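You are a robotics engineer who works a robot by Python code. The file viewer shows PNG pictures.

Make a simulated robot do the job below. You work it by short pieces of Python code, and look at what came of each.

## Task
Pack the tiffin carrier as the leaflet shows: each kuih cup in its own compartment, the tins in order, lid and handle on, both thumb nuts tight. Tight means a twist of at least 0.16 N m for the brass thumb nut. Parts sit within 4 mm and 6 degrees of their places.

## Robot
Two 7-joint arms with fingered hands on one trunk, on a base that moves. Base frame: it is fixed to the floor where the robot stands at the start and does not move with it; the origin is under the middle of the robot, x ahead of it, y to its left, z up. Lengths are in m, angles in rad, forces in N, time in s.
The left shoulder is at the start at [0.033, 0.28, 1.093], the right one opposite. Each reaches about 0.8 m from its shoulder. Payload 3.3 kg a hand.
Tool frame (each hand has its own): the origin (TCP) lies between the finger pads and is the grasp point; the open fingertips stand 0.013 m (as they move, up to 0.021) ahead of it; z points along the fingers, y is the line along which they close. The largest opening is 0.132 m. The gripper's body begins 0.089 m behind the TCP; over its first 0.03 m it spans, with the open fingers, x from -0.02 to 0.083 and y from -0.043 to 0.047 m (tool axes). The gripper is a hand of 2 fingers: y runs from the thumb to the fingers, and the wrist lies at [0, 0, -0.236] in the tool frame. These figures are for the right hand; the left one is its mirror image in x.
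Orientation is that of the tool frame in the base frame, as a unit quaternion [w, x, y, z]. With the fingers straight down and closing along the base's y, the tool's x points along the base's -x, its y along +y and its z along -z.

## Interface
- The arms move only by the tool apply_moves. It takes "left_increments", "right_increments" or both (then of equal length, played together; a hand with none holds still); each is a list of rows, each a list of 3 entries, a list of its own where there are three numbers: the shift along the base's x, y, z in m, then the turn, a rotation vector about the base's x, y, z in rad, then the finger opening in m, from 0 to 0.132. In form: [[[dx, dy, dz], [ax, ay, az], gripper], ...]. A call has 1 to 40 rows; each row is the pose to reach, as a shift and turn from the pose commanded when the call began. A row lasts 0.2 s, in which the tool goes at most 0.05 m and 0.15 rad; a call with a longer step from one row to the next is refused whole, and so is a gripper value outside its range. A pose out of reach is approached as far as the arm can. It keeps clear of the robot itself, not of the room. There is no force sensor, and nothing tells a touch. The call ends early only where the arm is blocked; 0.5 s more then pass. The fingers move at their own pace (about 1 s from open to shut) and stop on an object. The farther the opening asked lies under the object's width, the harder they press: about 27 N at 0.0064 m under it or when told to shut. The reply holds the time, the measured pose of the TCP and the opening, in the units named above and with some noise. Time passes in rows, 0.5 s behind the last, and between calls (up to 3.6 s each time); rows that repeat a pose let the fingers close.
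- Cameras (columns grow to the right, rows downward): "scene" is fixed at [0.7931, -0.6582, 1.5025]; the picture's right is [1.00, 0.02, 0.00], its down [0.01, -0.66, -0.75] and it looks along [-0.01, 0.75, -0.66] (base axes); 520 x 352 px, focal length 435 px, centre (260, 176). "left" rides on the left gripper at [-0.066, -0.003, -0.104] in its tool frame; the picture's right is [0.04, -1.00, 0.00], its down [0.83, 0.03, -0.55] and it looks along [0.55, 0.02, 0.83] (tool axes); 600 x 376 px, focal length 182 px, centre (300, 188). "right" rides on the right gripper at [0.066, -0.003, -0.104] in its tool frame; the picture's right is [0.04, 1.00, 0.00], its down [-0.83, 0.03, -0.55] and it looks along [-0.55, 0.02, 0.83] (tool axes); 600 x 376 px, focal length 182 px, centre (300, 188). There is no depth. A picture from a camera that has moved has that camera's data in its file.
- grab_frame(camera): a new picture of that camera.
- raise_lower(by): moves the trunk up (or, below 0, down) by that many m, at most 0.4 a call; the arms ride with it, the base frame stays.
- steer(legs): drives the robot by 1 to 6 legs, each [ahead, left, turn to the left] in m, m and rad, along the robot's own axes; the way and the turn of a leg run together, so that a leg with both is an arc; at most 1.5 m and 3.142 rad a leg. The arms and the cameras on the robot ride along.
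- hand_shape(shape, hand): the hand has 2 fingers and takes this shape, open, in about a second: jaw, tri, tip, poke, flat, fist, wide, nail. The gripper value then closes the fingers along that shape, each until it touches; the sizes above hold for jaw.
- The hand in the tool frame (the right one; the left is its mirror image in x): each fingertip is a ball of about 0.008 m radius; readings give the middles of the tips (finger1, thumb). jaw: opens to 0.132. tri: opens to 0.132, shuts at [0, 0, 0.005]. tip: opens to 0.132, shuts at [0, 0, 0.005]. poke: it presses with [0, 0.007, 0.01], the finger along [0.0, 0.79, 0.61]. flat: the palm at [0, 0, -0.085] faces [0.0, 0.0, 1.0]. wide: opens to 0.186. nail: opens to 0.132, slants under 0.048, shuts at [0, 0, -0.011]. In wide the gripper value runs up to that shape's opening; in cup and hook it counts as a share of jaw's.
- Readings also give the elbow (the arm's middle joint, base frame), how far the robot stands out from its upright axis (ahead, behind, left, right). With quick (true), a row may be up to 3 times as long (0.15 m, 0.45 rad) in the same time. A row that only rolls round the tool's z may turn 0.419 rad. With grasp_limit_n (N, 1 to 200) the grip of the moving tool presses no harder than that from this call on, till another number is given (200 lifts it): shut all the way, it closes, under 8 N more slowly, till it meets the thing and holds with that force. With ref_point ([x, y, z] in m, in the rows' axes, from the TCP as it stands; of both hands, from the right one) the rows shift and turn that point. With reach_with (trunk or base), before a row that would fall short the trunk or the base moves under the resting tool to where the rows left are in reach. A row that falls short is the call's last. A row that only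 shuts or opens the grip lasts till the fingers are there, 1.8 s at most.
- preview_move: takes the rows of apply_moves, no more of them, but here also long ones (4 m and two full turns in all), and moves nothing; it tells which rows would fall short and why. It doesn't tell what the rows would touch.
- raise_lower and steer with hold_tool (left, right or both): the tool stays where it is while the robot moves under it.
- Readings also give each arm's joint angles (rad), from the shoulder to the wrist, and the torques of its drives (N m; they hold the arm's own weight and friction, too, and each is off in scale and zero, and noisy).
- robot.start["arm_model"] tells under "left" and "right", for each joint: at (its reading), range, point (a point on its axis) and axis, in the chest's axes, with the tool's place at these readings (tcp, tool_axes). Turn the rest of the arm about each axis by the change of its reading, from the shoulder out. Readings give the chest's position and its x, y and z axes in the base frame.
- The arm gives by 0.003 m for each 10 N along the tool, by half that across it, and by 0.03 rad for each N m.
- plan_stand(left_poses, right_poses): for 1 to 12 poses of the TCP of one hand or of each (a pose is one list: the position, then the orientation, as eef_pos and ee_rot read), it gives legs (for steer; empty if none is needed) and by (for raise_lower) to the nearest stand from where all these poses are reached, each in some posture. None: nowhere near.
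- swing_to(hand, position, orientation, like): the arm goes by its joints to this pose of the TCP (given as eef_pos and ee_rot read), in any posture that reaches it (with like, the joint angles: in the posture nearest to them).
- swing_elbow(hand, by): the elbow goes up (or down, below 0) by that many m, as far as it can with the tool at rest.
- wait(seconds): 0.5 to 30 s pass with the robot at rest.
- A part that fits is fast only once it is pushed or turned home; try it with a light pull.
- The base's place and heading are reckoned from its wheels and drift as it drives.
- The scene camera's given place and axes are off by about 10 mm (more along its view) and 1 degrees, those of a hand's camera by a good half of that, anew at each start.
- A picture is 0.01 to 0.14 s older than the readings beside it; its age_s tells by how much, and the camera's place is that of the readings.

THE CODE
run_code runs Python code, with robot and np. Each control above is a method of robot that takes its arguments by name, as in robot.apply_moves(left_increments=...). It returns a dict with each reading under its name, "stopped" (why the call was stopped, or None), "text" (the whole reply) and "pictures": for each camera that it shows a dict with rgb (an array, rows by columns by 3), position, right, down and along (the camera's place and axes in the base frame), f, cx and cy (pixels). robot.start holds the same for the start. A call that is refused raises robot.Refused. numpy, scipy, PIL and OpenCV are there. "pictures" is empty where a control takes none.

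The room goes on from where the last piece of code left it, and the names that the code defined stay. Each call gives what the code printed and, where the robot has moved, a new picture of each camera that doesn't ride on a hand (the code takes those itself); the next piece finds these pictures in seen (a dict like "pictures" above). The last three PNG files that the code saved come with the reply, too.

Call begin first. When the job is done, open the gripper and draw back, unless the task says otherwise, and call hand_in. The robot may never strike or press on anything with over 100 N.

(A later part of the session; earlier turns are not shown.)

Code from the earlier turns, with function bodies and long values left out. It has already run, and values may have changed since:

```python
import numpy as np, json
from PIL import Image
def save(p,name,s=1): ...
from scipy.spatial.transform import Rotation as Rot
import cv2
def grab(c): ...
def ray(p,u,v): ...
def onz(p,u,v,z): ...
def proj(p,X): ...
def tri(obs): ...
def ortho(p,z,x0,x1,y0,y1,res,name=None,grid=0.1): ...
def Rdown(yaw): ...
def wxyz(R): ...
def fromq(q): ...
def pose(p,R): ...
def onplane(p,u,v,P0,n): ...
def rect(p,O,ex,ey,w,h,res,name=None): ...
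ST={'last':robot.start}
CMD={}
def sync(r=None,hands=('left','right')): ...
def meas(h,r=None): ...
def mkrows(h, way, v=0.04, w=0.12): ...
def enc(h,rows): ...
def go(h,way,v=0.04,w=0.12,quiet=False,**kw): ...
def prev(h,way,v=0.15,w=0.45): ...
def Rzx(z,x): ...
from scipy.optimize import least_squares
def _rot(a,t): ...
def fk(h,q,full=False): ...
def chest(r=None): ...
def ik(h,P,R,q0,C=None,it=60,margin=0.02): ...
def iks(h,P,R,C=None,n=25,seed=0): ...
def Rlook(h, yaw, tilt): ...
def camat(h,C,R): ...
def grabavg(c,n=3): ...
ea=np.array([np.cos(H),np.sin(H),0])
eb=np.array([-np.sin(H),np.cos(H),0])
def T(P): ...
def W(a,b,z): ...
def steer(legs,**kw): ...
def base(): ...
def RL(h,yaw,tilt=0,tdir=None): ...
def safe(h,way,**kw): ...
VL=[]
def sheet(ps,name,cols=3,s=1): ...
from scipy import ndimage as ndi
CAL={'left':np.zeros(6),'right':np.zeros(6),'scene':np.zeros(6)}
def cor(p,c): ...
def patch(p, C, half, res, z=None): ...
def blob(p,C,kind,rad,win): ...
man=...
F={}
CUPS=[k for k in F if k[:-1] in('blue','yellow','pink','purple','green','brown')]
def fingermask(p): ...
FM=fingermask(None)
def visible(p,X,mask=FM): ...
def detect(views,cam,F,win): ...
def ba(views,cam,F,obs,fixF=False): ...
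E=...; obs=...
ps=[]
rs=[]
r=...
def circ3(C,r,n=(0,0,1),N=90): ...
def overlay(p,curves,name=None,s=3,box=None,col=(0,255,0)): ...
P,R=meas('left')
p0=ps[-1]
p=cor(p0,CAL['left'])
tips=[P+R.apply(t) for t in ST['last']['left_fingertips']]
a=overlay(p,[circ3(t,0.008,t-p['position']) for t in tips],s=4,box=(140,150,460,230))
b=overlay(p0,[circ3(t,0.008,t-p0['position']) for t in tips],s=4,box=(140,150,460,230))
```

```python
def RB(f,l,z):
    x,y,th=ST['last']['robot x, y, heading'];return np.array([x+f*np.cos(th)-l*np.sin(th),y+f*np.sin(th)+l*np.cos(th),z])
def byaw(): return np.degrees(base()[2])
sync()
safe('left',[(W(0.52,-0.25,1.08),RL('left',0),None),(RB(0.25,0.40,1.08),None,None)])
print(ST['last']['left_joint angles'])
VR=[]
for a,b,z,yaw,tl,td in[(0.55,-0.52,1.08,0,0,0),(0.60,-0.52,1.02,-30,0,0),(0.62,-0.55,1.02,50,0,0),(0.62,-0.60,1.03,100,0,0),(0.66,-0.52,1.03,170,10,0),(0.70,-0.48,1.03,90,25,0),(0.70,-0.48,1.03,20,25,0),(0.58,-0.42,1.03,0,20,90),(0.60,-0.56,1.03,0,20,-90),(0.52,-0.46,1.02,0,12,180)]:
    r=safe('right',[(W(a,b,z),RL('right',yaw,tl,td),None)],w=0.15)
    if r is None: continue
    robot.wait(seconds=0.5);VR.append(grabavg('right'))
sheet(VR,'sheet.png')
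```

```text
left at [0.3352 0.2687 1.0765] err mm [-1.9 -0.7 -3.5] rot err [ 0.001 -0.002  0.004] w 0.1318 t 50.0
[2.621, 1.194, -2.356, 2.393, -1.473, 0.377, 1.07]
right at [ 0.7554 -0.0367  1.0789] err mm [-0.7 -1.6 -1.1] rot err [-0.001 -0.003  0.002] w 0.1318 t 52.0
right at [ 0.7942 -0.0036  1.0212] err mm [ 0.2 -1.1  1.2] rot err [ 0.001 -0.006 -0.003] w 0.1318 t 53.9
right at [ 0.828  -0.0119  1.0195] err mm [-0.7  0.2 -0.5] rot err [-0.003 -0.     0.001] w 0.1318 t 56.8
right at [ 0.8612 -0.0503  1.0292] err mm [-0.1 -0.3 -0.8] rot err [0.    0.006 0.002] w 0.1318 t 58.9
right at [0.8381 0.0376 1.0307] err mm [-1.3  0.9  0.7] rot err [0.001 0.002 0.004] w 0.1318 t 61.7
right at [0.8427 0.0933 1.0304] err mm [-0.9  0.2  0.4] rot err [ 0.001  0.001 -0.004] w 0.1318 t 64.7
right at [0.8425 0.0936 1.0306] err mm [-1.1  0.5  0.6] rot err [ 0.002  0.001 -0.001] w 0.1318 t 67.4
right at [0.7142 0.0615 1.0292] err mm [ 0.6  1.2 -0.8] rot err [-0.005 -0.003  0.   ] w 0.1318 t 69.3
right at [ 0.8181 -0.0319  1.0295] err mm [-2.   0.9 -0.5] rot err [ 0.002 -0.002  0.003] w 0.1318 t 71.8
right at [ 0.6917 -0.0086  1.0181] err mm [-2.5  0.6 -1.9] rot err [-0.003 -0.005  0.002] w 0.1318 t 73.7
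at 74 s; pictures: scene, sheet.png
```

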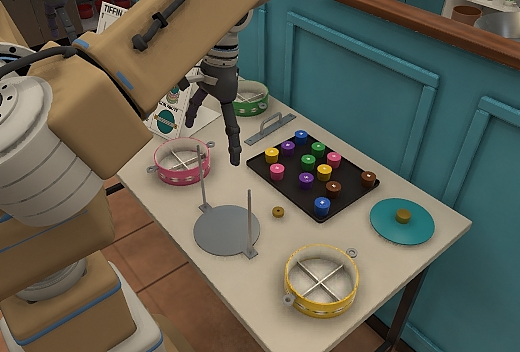

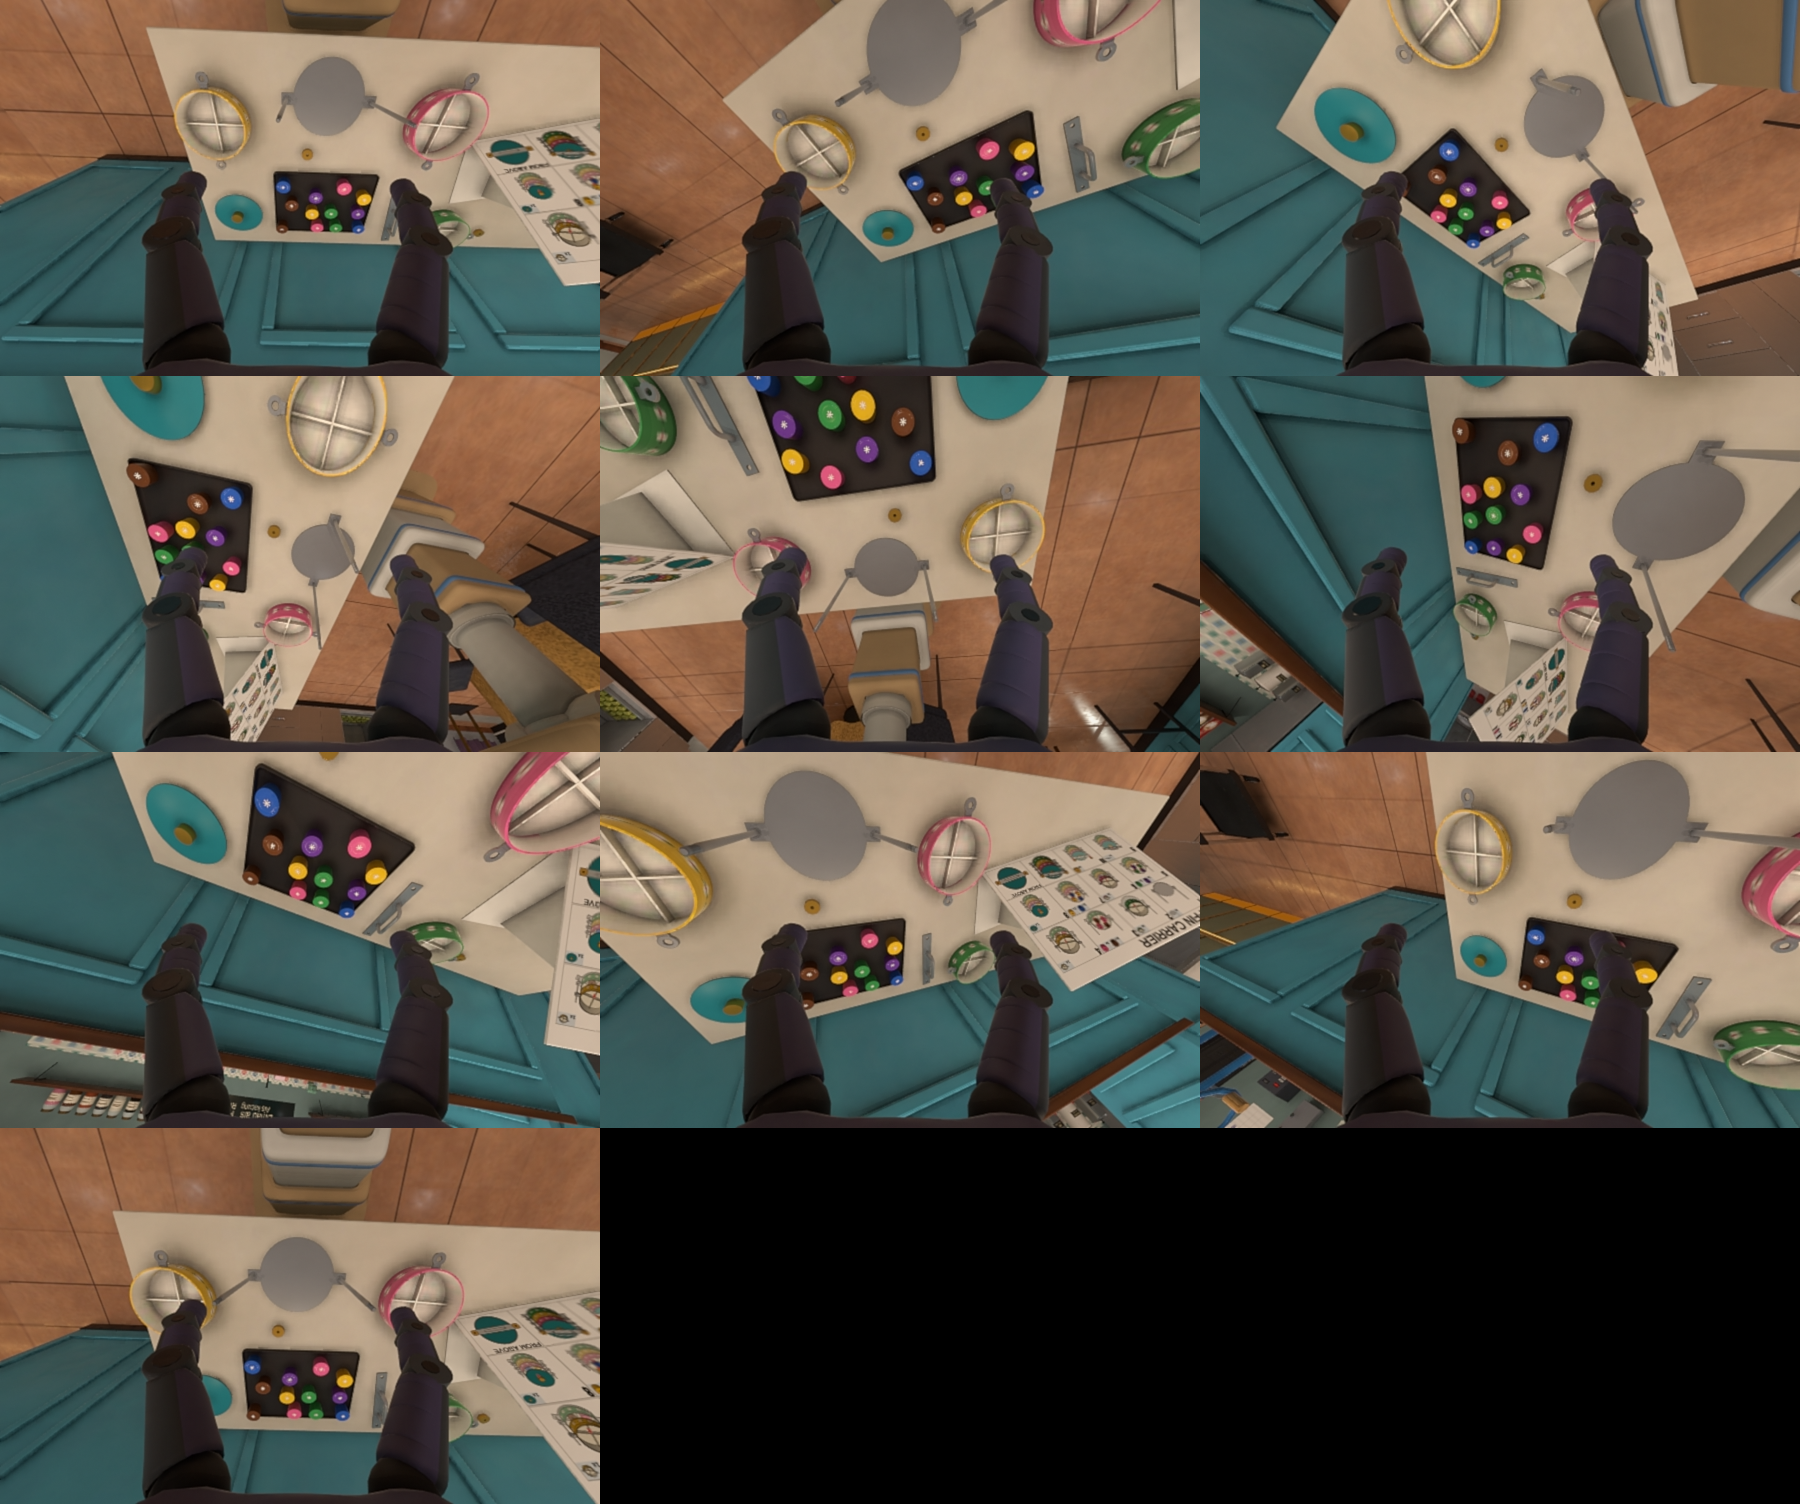

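```python
FL={k:v.copy() for k,v in F.items()};FR={k:v.copy() for k,v in F.items()}
FMR=np.zeros((376,600),np.uint8)
cv2.fillPoly(FMR,[np.array([[170,165],[213,165],[210,215],[238,376],[135,376],[135,225],[155,188]]),np.array([[383,172],[425,172],[440,190],[460,240],[456,376],[360,376],[388,230]])],1)
FML=FM.copy()
def detect(views,cam,F,win):
    obs=[]
    for i,p0 in enumerate(views):
        p=cor(p0,CAL[cam])
        for k,X in F.items():
            if not visible(p,X,{'left':FML,'right':FMR,'scene':None}[cam]): continue
            if k in CUPS: Y,s=blob(p,X,'white',0.004,win)
            elif k.startswith('nut') or k.startswith('hole'): Y,s=blob(p,X,'dark',0.003,win)
            else: continue
            if s>2: obs.append((i,k,*proj(p,Y)))
    return obs
for win,fx in((0.014,True),(0.008,True),(0.005,False),(0.004,False)):
    obs=detect(VR,'right',FR,win);r,E=ba(VR,'right',FR,obs,fx)
    obs=[o for o,x in zip(obs,r) if np.hypot(*x)<0.9];r,E=ba(VR,'right',FR,obs,fx)
print(E)
for k in F: print(k,T(FR[k]),np.round(T(FR[k]-FL[k])*1000,1))
P,R=meas('right');p0=grab('right');p=cor(p0,CAL['right'])
tips=[P+R.apply(t) for t in ST['last']['right_fingertips']]
a=overlay(p,[circ3(t,0.008,t-p['position']) for t in tips],'t.png',s=4,box=(140,150,460,230))
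```

```text
right cal [-0.0066 -0.0031  0.0047  0.0002 -0.0067 -0.0026] sd [0.0015 0.0015 0.0012 0.0006 0.0007 0.0005] med res 0.1833731312813423 n 123
right cal [-0.0064 -0.0037  0.0045  0.0005 -0.0067 -0.0025] sd [0.0014 0.0014 0.0011 0.0006 0.0006 0.0004] med res 0.15349384444922493 n 114
right cal [-0.0061 -0.0049  0.0053  0.001  -0.0066 -0.0023] sd [0.0013 0.0012 0.001  0.0005 0.0006 0.0004] med res 0.1644305247602888 n 122
right cal [-0.0061 -0.005   0.0054  0.0011 -0.0066 -0.0022] sd [0.0013 0.0012 0.001  0.0005 0.0006 0.0004] med res 0.15561782575981725 n 122
right cal [-0.0046 -0.0033  0.0032  0.0009 -0.0042 -0.0025] sd [0.0015 0.0015 0.0016 0.0005 0.0012 0.0009] med res 0.1342508337063596 n 122
right cal [-0.0046 -0.0033  0.0032  0.0008 -0.004  -0.0026] sd [0.0015 0.0015 0.0016 0.0005 0.0012 0.0009] med res 0.13404867527321446 n 122
right cal [-0.0045 -0.0034  0.0031  0.0009 -0.004  -0.0026] sd [0.0015 0.0015 0.0016 0.0005 0.0012 0.0009] med res 0.13249456378499652 n 122
right cal [-0.0045 -0.0034  0.0031  0.0009 -0.004  -0.0026] sd [0.0015 0.0015 0.0016 0.0005 0.0012 0.0009] med res 0.1324989293381748 n 122
[[-0.0005  0.0003 -0.0001  0.      0.     -0.    ]
 [-0.0001 -0.001  -0.0003 -0.0001  0.      0.0001]
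 [-0.0004  0.0031 -0.0004  0.0002  0.0001  0.    ]
 [ 0.0003  0.0002 -0.      0.0001 -0.     -0.0001]
 [ 0.0011 -0.0004  0.0003 -0.0001 -0.0001 -0.0001]
 [-0.0008 -0.0004  0.0014  0.      0.0002  0.    ]
 [ 0.0017  0.0002 -0.0004 -0.     -0.0002 -0.    ]
 [-0.0004  0.0004  0.      0.0001  0.     -0.    ]
 [-0.0002 -0.0004 -0.0001 -0.0001 -0.     -0.    ]
 [ 0.0001 -0.0003  0.0001  0.      0.0001  0.0001]]
blue1 [ 0.8822 -0.3317  0.7948] [-4.1 -1.7  5.7]
yellow1 [ 0.7684 -0.3413  0.7952] [-3.3 -1.8  6.1]
pink2 [ 0.7361 -0.4003  0.7948] [-3.2 -0.5  6.9]
purple1 [ 0.8195 -0.3475  0.7959] [-4.7 -2.1  7.4]
green2 [ 0.8222 -0.4234  0.7944] [-4.3 -0.1  7. ]
yellow2 [ 0.8263 -0.4771  0.7945] [-4.4  0.8  6.9]
purple2 [ 0.7687 -0.4714  0.7944] [-3.8  0.7  7.1]
blue2 [ 0.7374 -0.5579  0.7941] [-3.3  2.4  7.3]
brown1 [ 0.7974 -0.5354  0.7943] [-4.2  1.7  7.1]
brown2 [ 0.8915 -0.5639  0.7942] [-5.4  2.   7. ]
pink1 [ 0.8813 -0.4576  0.7942] [-4.2  0.1  6. ]
green1 [ 0.8791 -0.4015  0.7952] [-4.9 -0.9  6.7]
nut1 [ 0.6544 -0.5003  0.7753] [-1.8  1.3  7.4]
pinkear1 [ 0.4878 -0.2141  0.8053] [0. 0. 0.]
pinkear2 [ 0.6577 -0.2214  0.8051] [0. 0. 0.]
hole1 [ 0.7652 -0.2301  0.7628] [-13.1   7.7  -0.3]
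hole2 [ 0.9555 -0.2298  0.766 ] [  4.4 -13.    2.3]
at 74 s; pictures: t.png
```

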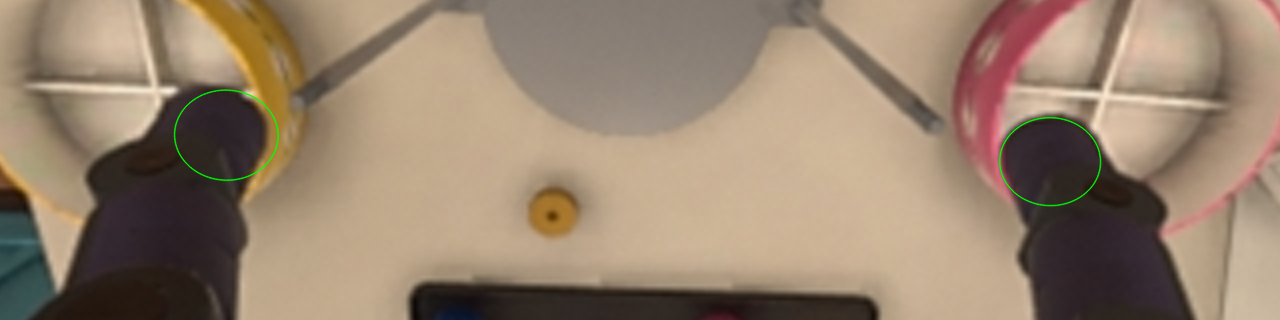

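```python
Fc={k:FL[k] for k in CUPS+['nut1']};FcR={k:FR[k] for k in CUPS+['nut1']}
oL=detect(VL,'left',Fc,0.004);oR=detect(VR,'right',FcR,0.004)
def projk(p,X,fs,k1,dc=(0,0)):
    X=np.asarray(X,float)-np.array(p['position']);z=X@p['along'];x=X@p['right']/z;y=X@p['down']/z
    s=(1+fs)*(1+k1*(x*x+y*y))
    return np.stack([p['cx']+dc[0]+p['f']*x*s,p['cy']+dc[1]+p['f']*y*s],-1)
def jba(sets,F0,sr=0.0012,st=0.0003,sf=0.02,sk=0.02,sc=1e-3,verbose=True):
    keys=list(F0);X0=np.array([F0[k] for k in keys]);nk=len(keys)
    D=[]
    for views,obs in sets:
        D.append((views,np.array([o[0] for o in obs]),np.array([keys.index(o[1]) for o in obs]),np.array([o[2:] for o in obs])))
    nv=sum(len(d[0]) for d in D);ns=len(D)
    def res(x,raw=False):
        C=x[:10*ns].reshape(ns,10);Xs=X0+x[10*ns:10*ns+3*nk].reshape(-1,3);E=x[10*ns+3*nk:].reshape(nv,6);j=0;outs=[]
        for s,(views,I,K,UV) in enumerate(D):
            out=np.zeros_like(UV)
            for i,v in enumerate(views):
                m=I==i
                if m.any(): out[m]=projk(cor(v,C[s,:6]+E[j]),Xs[K[m]],C[s,6],C[s,7],C[s,8:]*200)-UV[m]
                j+=1
            outs.append(out)
        if raw: return outs
        return np.r_[np.vstack(outs).ravel()/0.15,(C/[.012,.012,.012,.006,.006,.006,sf,sk,sc/200,sc/200]).ravel(),(E[:,:3]/sr).ravel(),(E[:,3:]/st).ravel()]
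    s=least_squares(res,np.zeros(10*ns+3*nk+6*nv),loss='soft_l1',x_scale=0.003)
    C=s.x[:10*ns].reshape(ns,10);sd=np.sqrt(np.diag(np.linalg.inv(s.jac.T@s.jac)))[:10*ns].reshape(ns,10);Xs=X0+s.x[10*ns:10*ns+3*nk].reshape(-1,3);E=s.x[10*ns+3*nk:].reshape(nv,6)
    print('cost',round(s.cost,1),'med',[round(np.median(np.hypot(*o.T)),3) for o in res(s.x,True)],'Erms',np.sqrt((E**2).mean(0)));print(C)
    if verbose: print('sd',sd)
    print('cup z',Xs[:12,2].mean(),Xs[:12,2].std(),'span',np.linalg.norm(Xs[keys.index('blue1')]-Xs[keys.index('brown2')]))
    return C,dict(zip(keys,Xs)),E
jba([(VL,oL),(VR,oR)],Fc,sf=1e-5,sk=1e-5,verbose=False);
jba([(VL,oL),(VR,oR)],Fc,sf=0.02,sk=1e-5,verbose=False);
jba([(VL,oL),(VR,oR)],Fc);
```

```text
cost 123.5 med [np.float64(0.126), np.float64(0.122)] Erms [0.0011 0.0016 0.0008 0.0002 0.0001 0.0003]
[[ 0.0067 -0.0026 -0.002   0.005  -0.002   0.0102  0.     -0.      0.
  -0.    ]
 [-0.0047 -0.0044  0.004   0.0013 -0.0047 -0.0021 -0.     -0.     -0.
  -0.    ]]
cup z 0.791918333400185 0.0002544048070281101 span 0.2337877562376233
cost 122.3 med [np.float64(0.13), np.float64(0.121)] Erms [0.0011 0.0016 0.0008 0.0002 0.0001 0.0002]
[[ 0.0058 -0.0023 -0.0021  0.0049 -0.0024  0.0092  0.0033 -0.      0.
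  -0.    ]
 [-0.0044 -0.0044  0.0039  0.0013 -0.0046 -0.0016 -0.0013 -0.     -0.
  -0.    ]]
cup z 0.7919093980220177 0.0002697614721965662 span 0.23377319603645944
cost 121.8 med [np.float64(0.127), np.float64(0.118)] Erms [0.0011 0.0016 0.0008 0.0002 0.0001 0.0003]
[[ 0.0057 -0.0022 -0.002   0.0049 -0.0024  0.0093  0.0026 -0.0005  0.
  -0.    ]
 [-0.0046 -0.0044  0.0039  0.0012 -0.0046 -0.0011 -0.0026 -0.0019 -0.
  -0.    ]]
sd [[0.0013 0.0013 0.0013 0.0004 0.0007 0.0013 0.0031 0.0015 0.     0.    ]
 [0.0013 0.0013 0.0013 0.0005 0.0007 0.0012 0.003  0.0018 0.     0.    ]]
cup z 0.7919014013945129 0.0002780555549372483 span 0.23397560600445078
at 74 s; pictures: none, as the robot has not moved
```

```python
C,Fj,E=jba([(VL,oL),(VR,oR)],Fc,sf=1e-5,sk=1e-5,verbose=False)
CAL['left']=C[0,:6];CAL['right']=C[1,:6];F.update(Fj)
VLc=[cor(v,CAL['left']+E[i]) for i,v in enumerate(VL)];VRc=[cor(v,CAL['right']+E[len(VL)+i]) for i,v in enumerate(VR)]
def shape(h,s):
    r=robot.hand_shape(shape=s,hand=h);ST['last']=r;CMD[h][2]=0.186 if s=='wide' else 0.132;return r
def grip(h,g,n=1,**kw):
    return go(h,[(None,None,g)]*n,**kw)
Ph=np.array([0.92,-0.12,1.03])
safe('right',[(Ph,Rlook('right',np.pi/2,0),None)])
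def handpic(h):
    P,R=meas(h);S=grabavg('scene');ex=R.apply([0,1,0]);ey=R.apply([0,0,-1])
    im=rect(S,P-0.12*ex-0.03*ey,ex,ey,0.24,0.24,0.0006).copy()
    for k in range(0,24,2):
        cv2.line(im,(int(k*0.01/0.0006),392),(int(k*0.01/0.0006),400),(0,255,0),1);cv2.line(im,(0,int((0.01+k*0.01)/0.0006)),(8,int((0.01+k*0.01)/0.0006)),(0,255,0),1)
    print(ST['last'][h+'_shape'],ST['last'][h+'_gripper_width'],ST['last'][h+'_fingertips'])
    return im
ims=[];cams=[]
for s,gs in(('jaw',(0.132,0.05,0.034,0.0)),('wide',(0.17,0.143)),('nail',(0.04,0.025)),('tip',(0.034,))):
    shape('right',s)
    for g in gs:
        grip('right',g,quiet=True);ims.append(handpic('right'));cams.append(grab('right'))
shape('right','jaw')
sheet(ims,'hand.png',3);sheet(cams,'cams.png',3)
```

```text
cost 123.5 med [np.float64(0.126), np.float64(0.122)] Erms [0.0011 0.0016 0.0008 0.0002 0.0001 0.0003]
[[ 0.0067 -0.0026 -0.002   0.005  -0.002   0.0102  0.     -0.      0.
  -0.    ]
 [-0.0047 -0.0044  0.004   0.0013 -0.0047 -0.0021 -0.     -0.     -0.
  -0.    ]]
cup z 0.791918333400185 0.0002544048070281101 span 0.2337877562376233
right at [ 0.9164 -0.1184  1.0303] err mm [-3.6  1.6  0.3] rot err [-0.001  0.004  0.   ] w 0.1318 t 76.4
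jaw 0.1318 [[-0.0002, 0.0742, 0.0048], [-0.0001, -0.0735, 0.005]]
jaw 0.0503 [[0.0001, 0.032, 0.0053], [0.0005, -0.0335, 0.0039]]
jaw 0.0328 [[0.0001, 0.0221, 0.0047], [0.0, -0.0246, 0.0048]]
jaw 0.0 [[0.0001, 0.0079, 0.0064], [0.0005, -0.0069, 0.0048]]
wide 0.1697 [[0.0005, 0.0929, -0.0074], [-0.0002, -0.0938, -0.008]]
wide 0.141 [[-0.0006, 0.0798, 0.0016], [0.0009, -0.0798, 0.0025]]
nail 0.0387 [[0.0001, 0.0258, -0.0112], [0.0005, -0.0288, -0.0114]]
nail 0.0238 [[-0.0003, 0.018, -0.0121], [0.0009, -0.021, -0.0118]]
tip 0.0336 [[0.0001, 0.024, 0.0056], [-0.0009, -0.0264, 0.0041]]
at 94 s; pictures: scene, hand.png, cams.png
```

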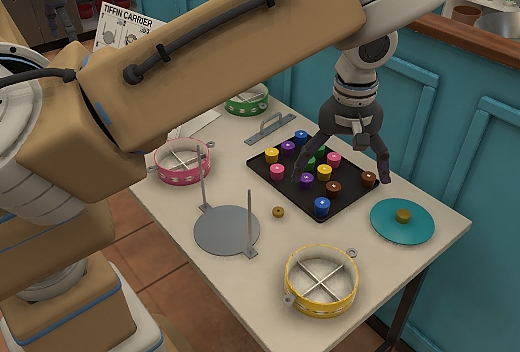

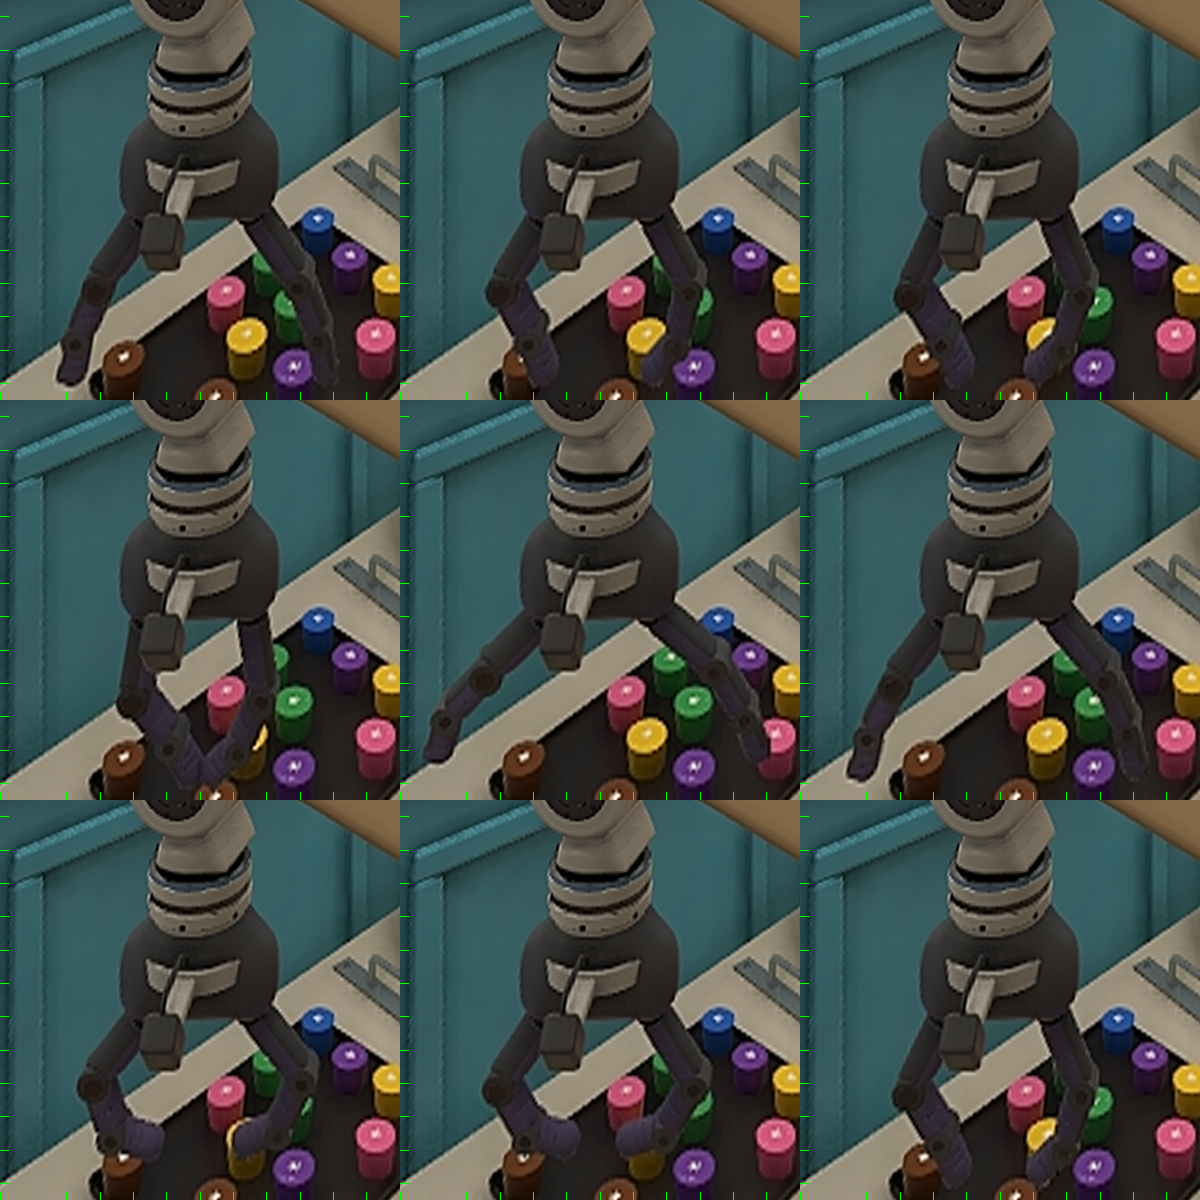

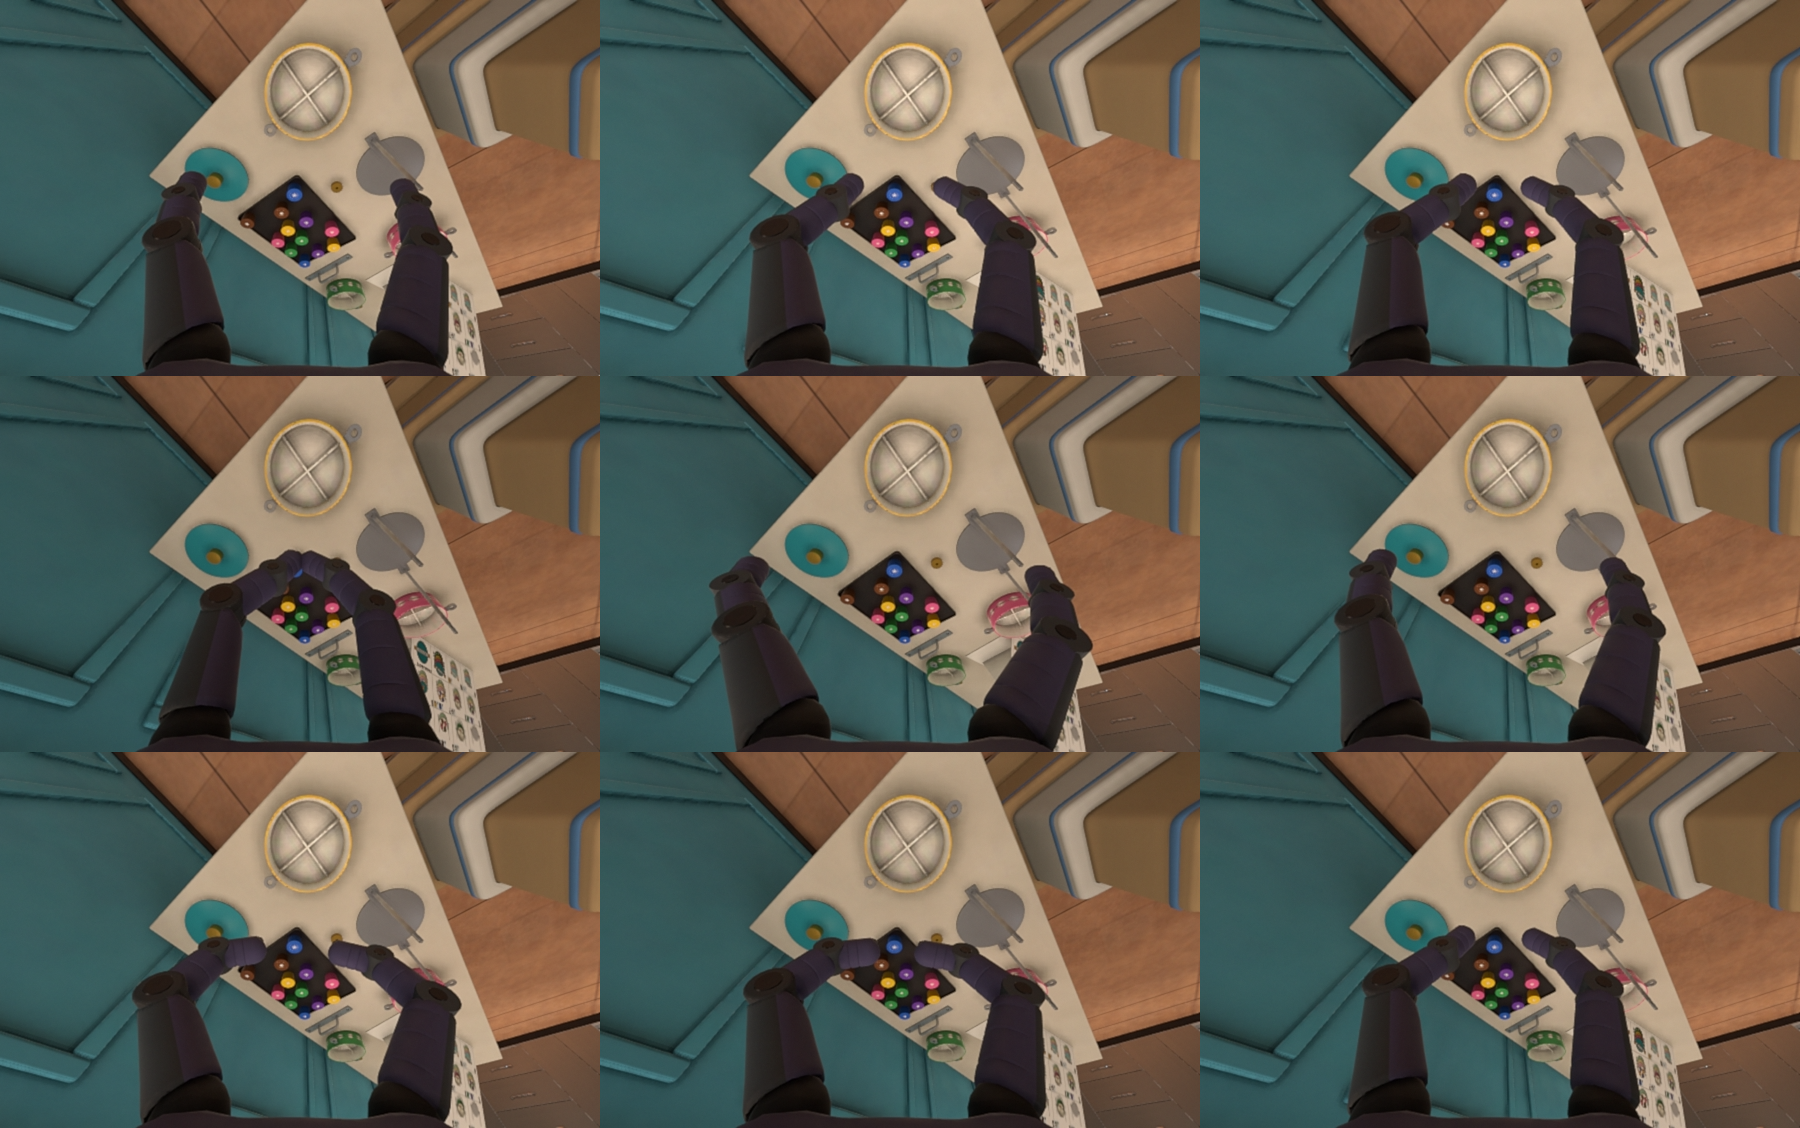

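```python
sync()
safe('right',[(RB(0.25,-0.40,1.08),RL('right',0),None)])
print(ST['last']['right_joint angles'])
def snap(h,n=2):
    return cor(grabavg(h,n),CAL[h])
VP=[]
for a,b,z,yaw in[(0.50,-0.20,1.02,0),(0.52,-0.22,0.88,0),(0.55,-0.21,0.87,-60),(0.57,-0.215,0.86,-90)]:
    r=safe('left',[(W(a,b,z),RL('left',yaw),None)],w=0.15,v=0.03)
    if r is None: break
    VP.append(snap('left'))
sheet(VP,'sheet.png',2,1.6)
```

```text
right at [ 0.8654 -0.3353  1.0794] err mm [ 2.  -2.2 -0.6] rot err [-0.003 -0.003  0.002] w 0.1321 t 97.3
[2.667, 1.185, -2.398, 2.382, -1.471, 0.389, 1.066]
left at [0.5119 0.1719 1.0243] err mm [ 2.5 -2.9  4.3] rot err [ 0.003 -0.001  0.004] w 0.1318 t 99.2
left at [0.5401 0.1715 0.8791] err mm [ 2.5 -1.2 -0.9] rot err [ 0.002  0.001 -0.004] w 0.1318 t 101.5
left at [0.5559 0.2001 0.8721] err mm [2.1 0.3 2.1] rot err [-0.004  0.003 -0.001] w 0.1318 t 103.3
left at [0.5737 0.2106 0.8622] err mm [1.5 1.5 2.2] rot err [-0.002  0.001 -0.002] w 0.1318 t 104.5
at 104 s; pictures: scene, sheet.png
```

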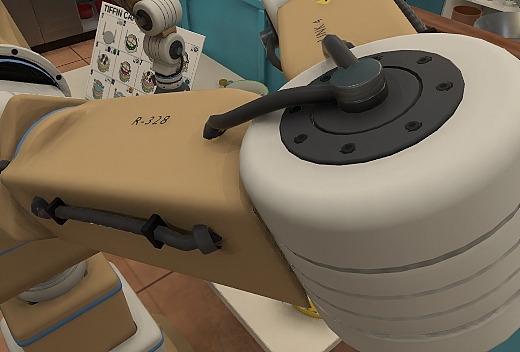

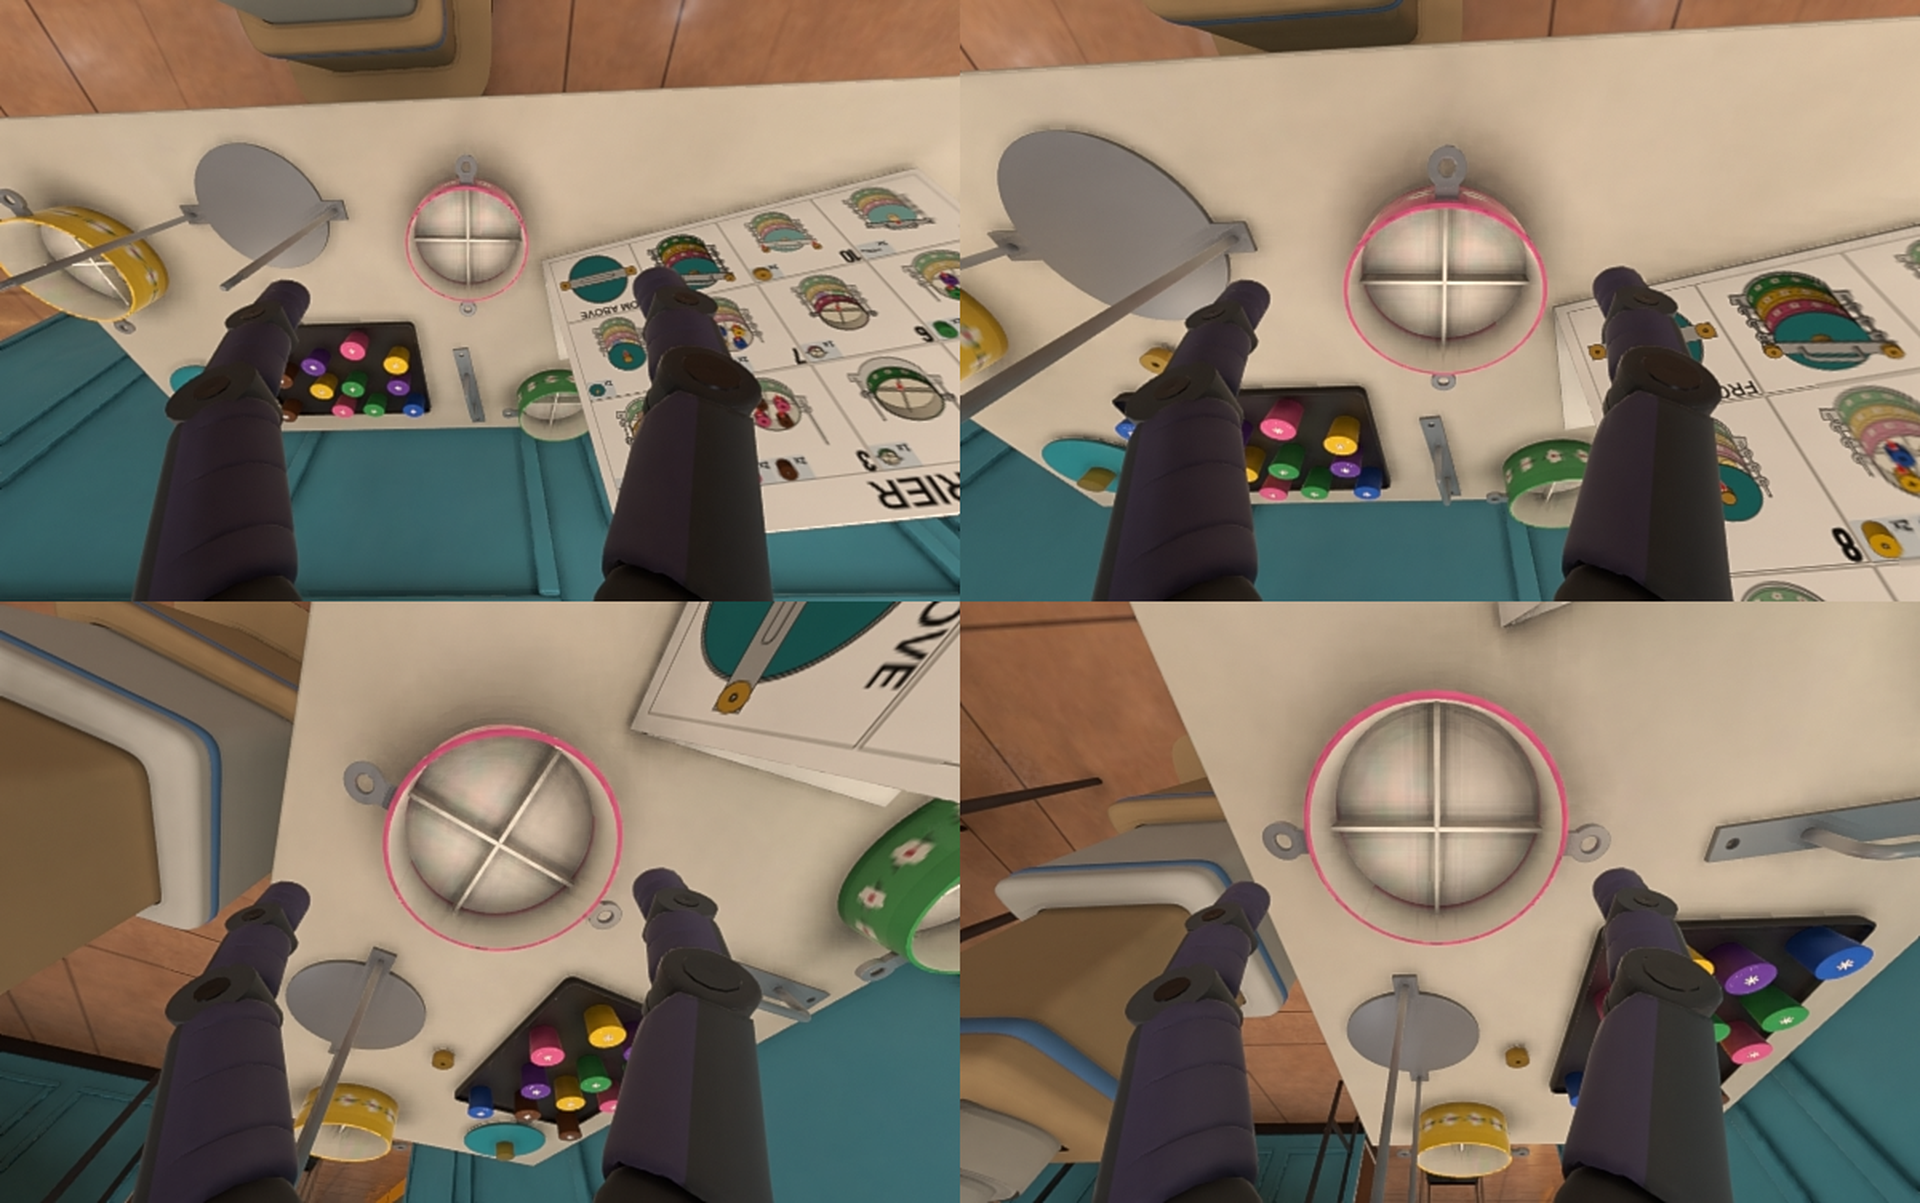

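```python
def tp(pts,views=VP,s=1.6,cols=2):
    o=[]
    for u,v in pts:
        i=int(v//(376*s))*cols+int(u//(600*s));o.append((views[i],u/s%600,v/s%376))
    X,er=tri(o);return T(X),np.abs(er).max()
print('ear1',tp([(466,167),(1447,165),(366,782),(1282,840)]))
print('ear2',tp([(468,309),(1443,381),(604,914),(1590,843)]))
print('cross',tp([(468,240),(1445,283),(500,843),(1437,829)]))
def topv(p,C,half,res,grid=0.01):
    im,P=patch(p,C,half,res);im=np.ascontiguousarray(np.clip(im,0,255).astype(np.uint8));n=im.shape[0]//2
    if grid:
        for k in range(-int(half/grid),int(half/grid)+1):
            x=int(round(n+k*grid/res));L=12 if k%5==0 else 5
            cv2.line(im,(x,0),(x,L),(0,0,255),1);cv2.line(im,(0,x),(L,x),(0,0,255),1)
        cv2.drawMarker(im,(n,n),(0,0,255),cv2.MARKER_CROSS,10,1)
    return im
sheet([topv(p,W(0.572,-0.218,0.806),0.11,0.00025) for p in VP],'o.png',2)
```

```text
ear1 (array([ 0.4854, -0.212 ,  0.7979]), np.float64(1.0))
ear2 (array([ 0.6602, -0.2208,  0.7972]), np.float64(0.9))
cross (array([ 0.5728, -0.2161,  0.7754]), np.float64(0.5))
at 104 s; pictures: o.png
```

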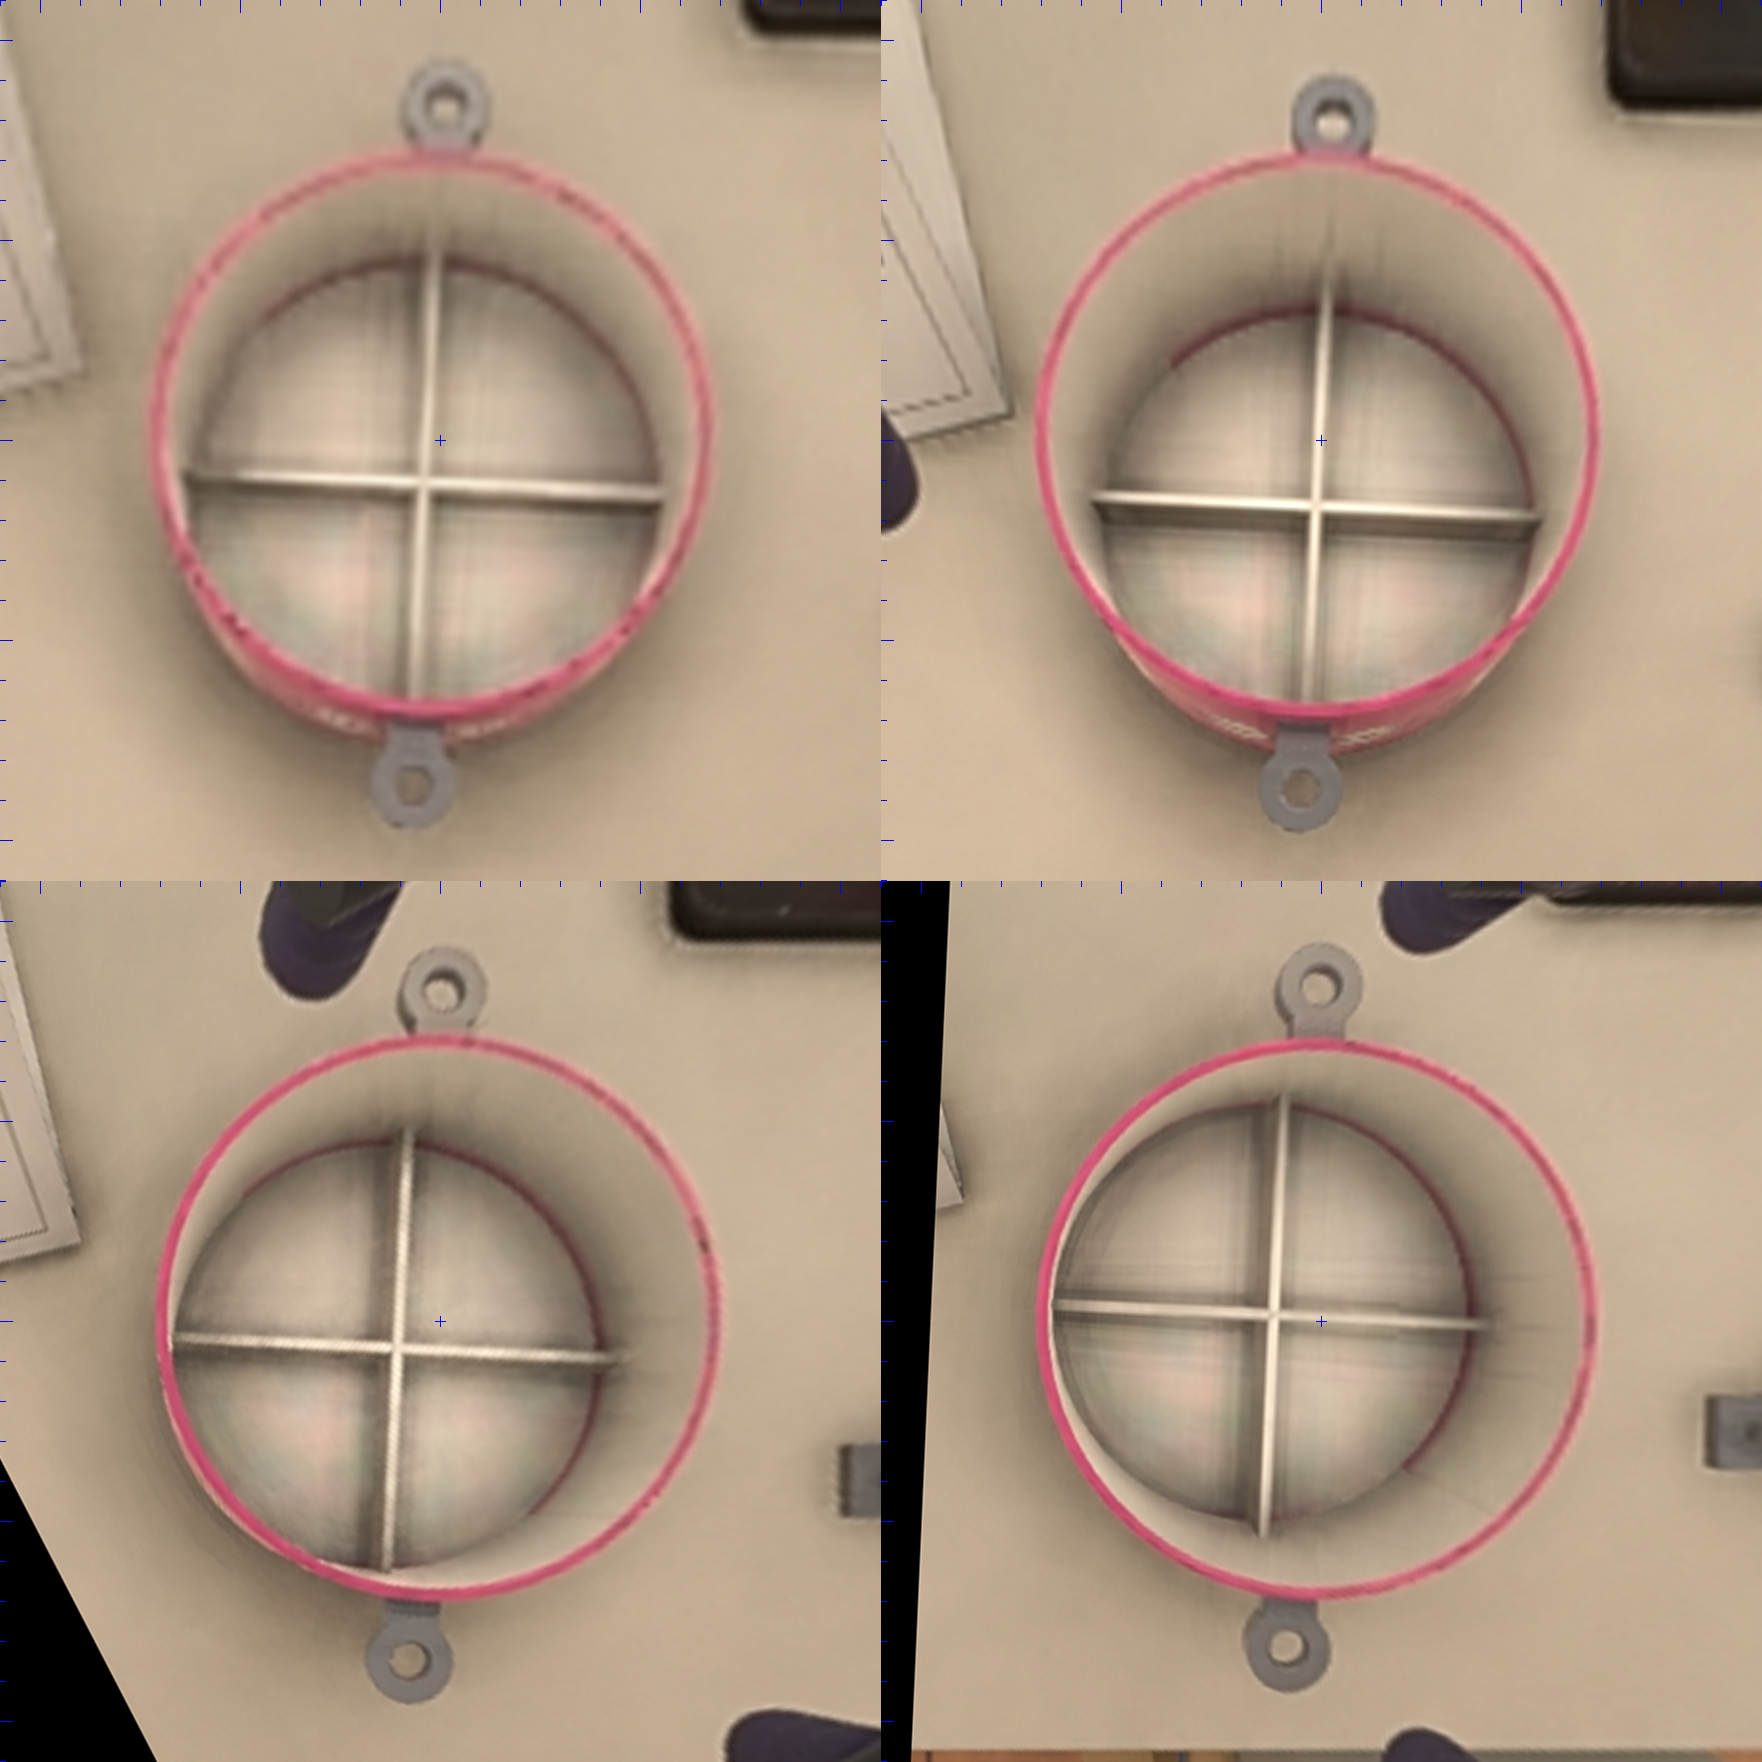

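```python
safe('left',[(W(0.56,-0.22,1.0),None,None)])
VC=[]
for a,b,z,yaw in[(0.55,-0.37,0.985,-90),(0.57,-0.42,0.985,-135),(0.55,-0.45,0.985,-45),(0.56,-0.46,0.985,0)]:
    r=safe('left',[(W(a,b,z),RL('left',yaw),None)],w=0.15,v=0.03)
    if r is None: continue
    VC.append(snap('left'))
sheet(VC,'sheet.png',2,1.6)
```

```text
left at [0.5701 0.2005 1.0005] err mm [2.2 1.7 0.5] rot err [ 0.001 -0.003  0.001] w 0.1318 t 105.7
left at [0.6596 0.0799 0.9862] err mm [1.4 1.3 1.2] rot err [-0.002  0.001 -0.   ] w 0.1318 t 107.5
left at [0.7071 0.054  0.9867] err mm [1.1 0.3 1.7] rot err [-0.003  0.003 -0.002] w 0.1318 t 110.3
NOT MOVED: left hand would fall short: row 2, 3, 4 (row 2: the arm would meet the robot's body; short by 0.008 m and 0.314 rad; no clear posture reaches the last pose from here; it does with the base -0.071 m ahead and -0.071 to the left; it does with the tool turned by [-0.017, -0.262, 0.0] rad about the base axes; with reach_with the robot looks for a place from which the rows are in reach)
NOT MOVED: left hand would fall short: row 2, 3, 4, 5, 6 (row 2: the arm would meet the robot's body; short by 0.007 m and 0.384 rad; no clear posture reaches the last pose from here; it does with the base 0.0 m ahead and -0.1 to the left; it does with the tool turned by [-0.017, -0.262, 0.0] rad about the base axes; with reach_with the robot looks for a place from which the rows are in reach)
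at 110 s; pictures: scene, sheet.png
```

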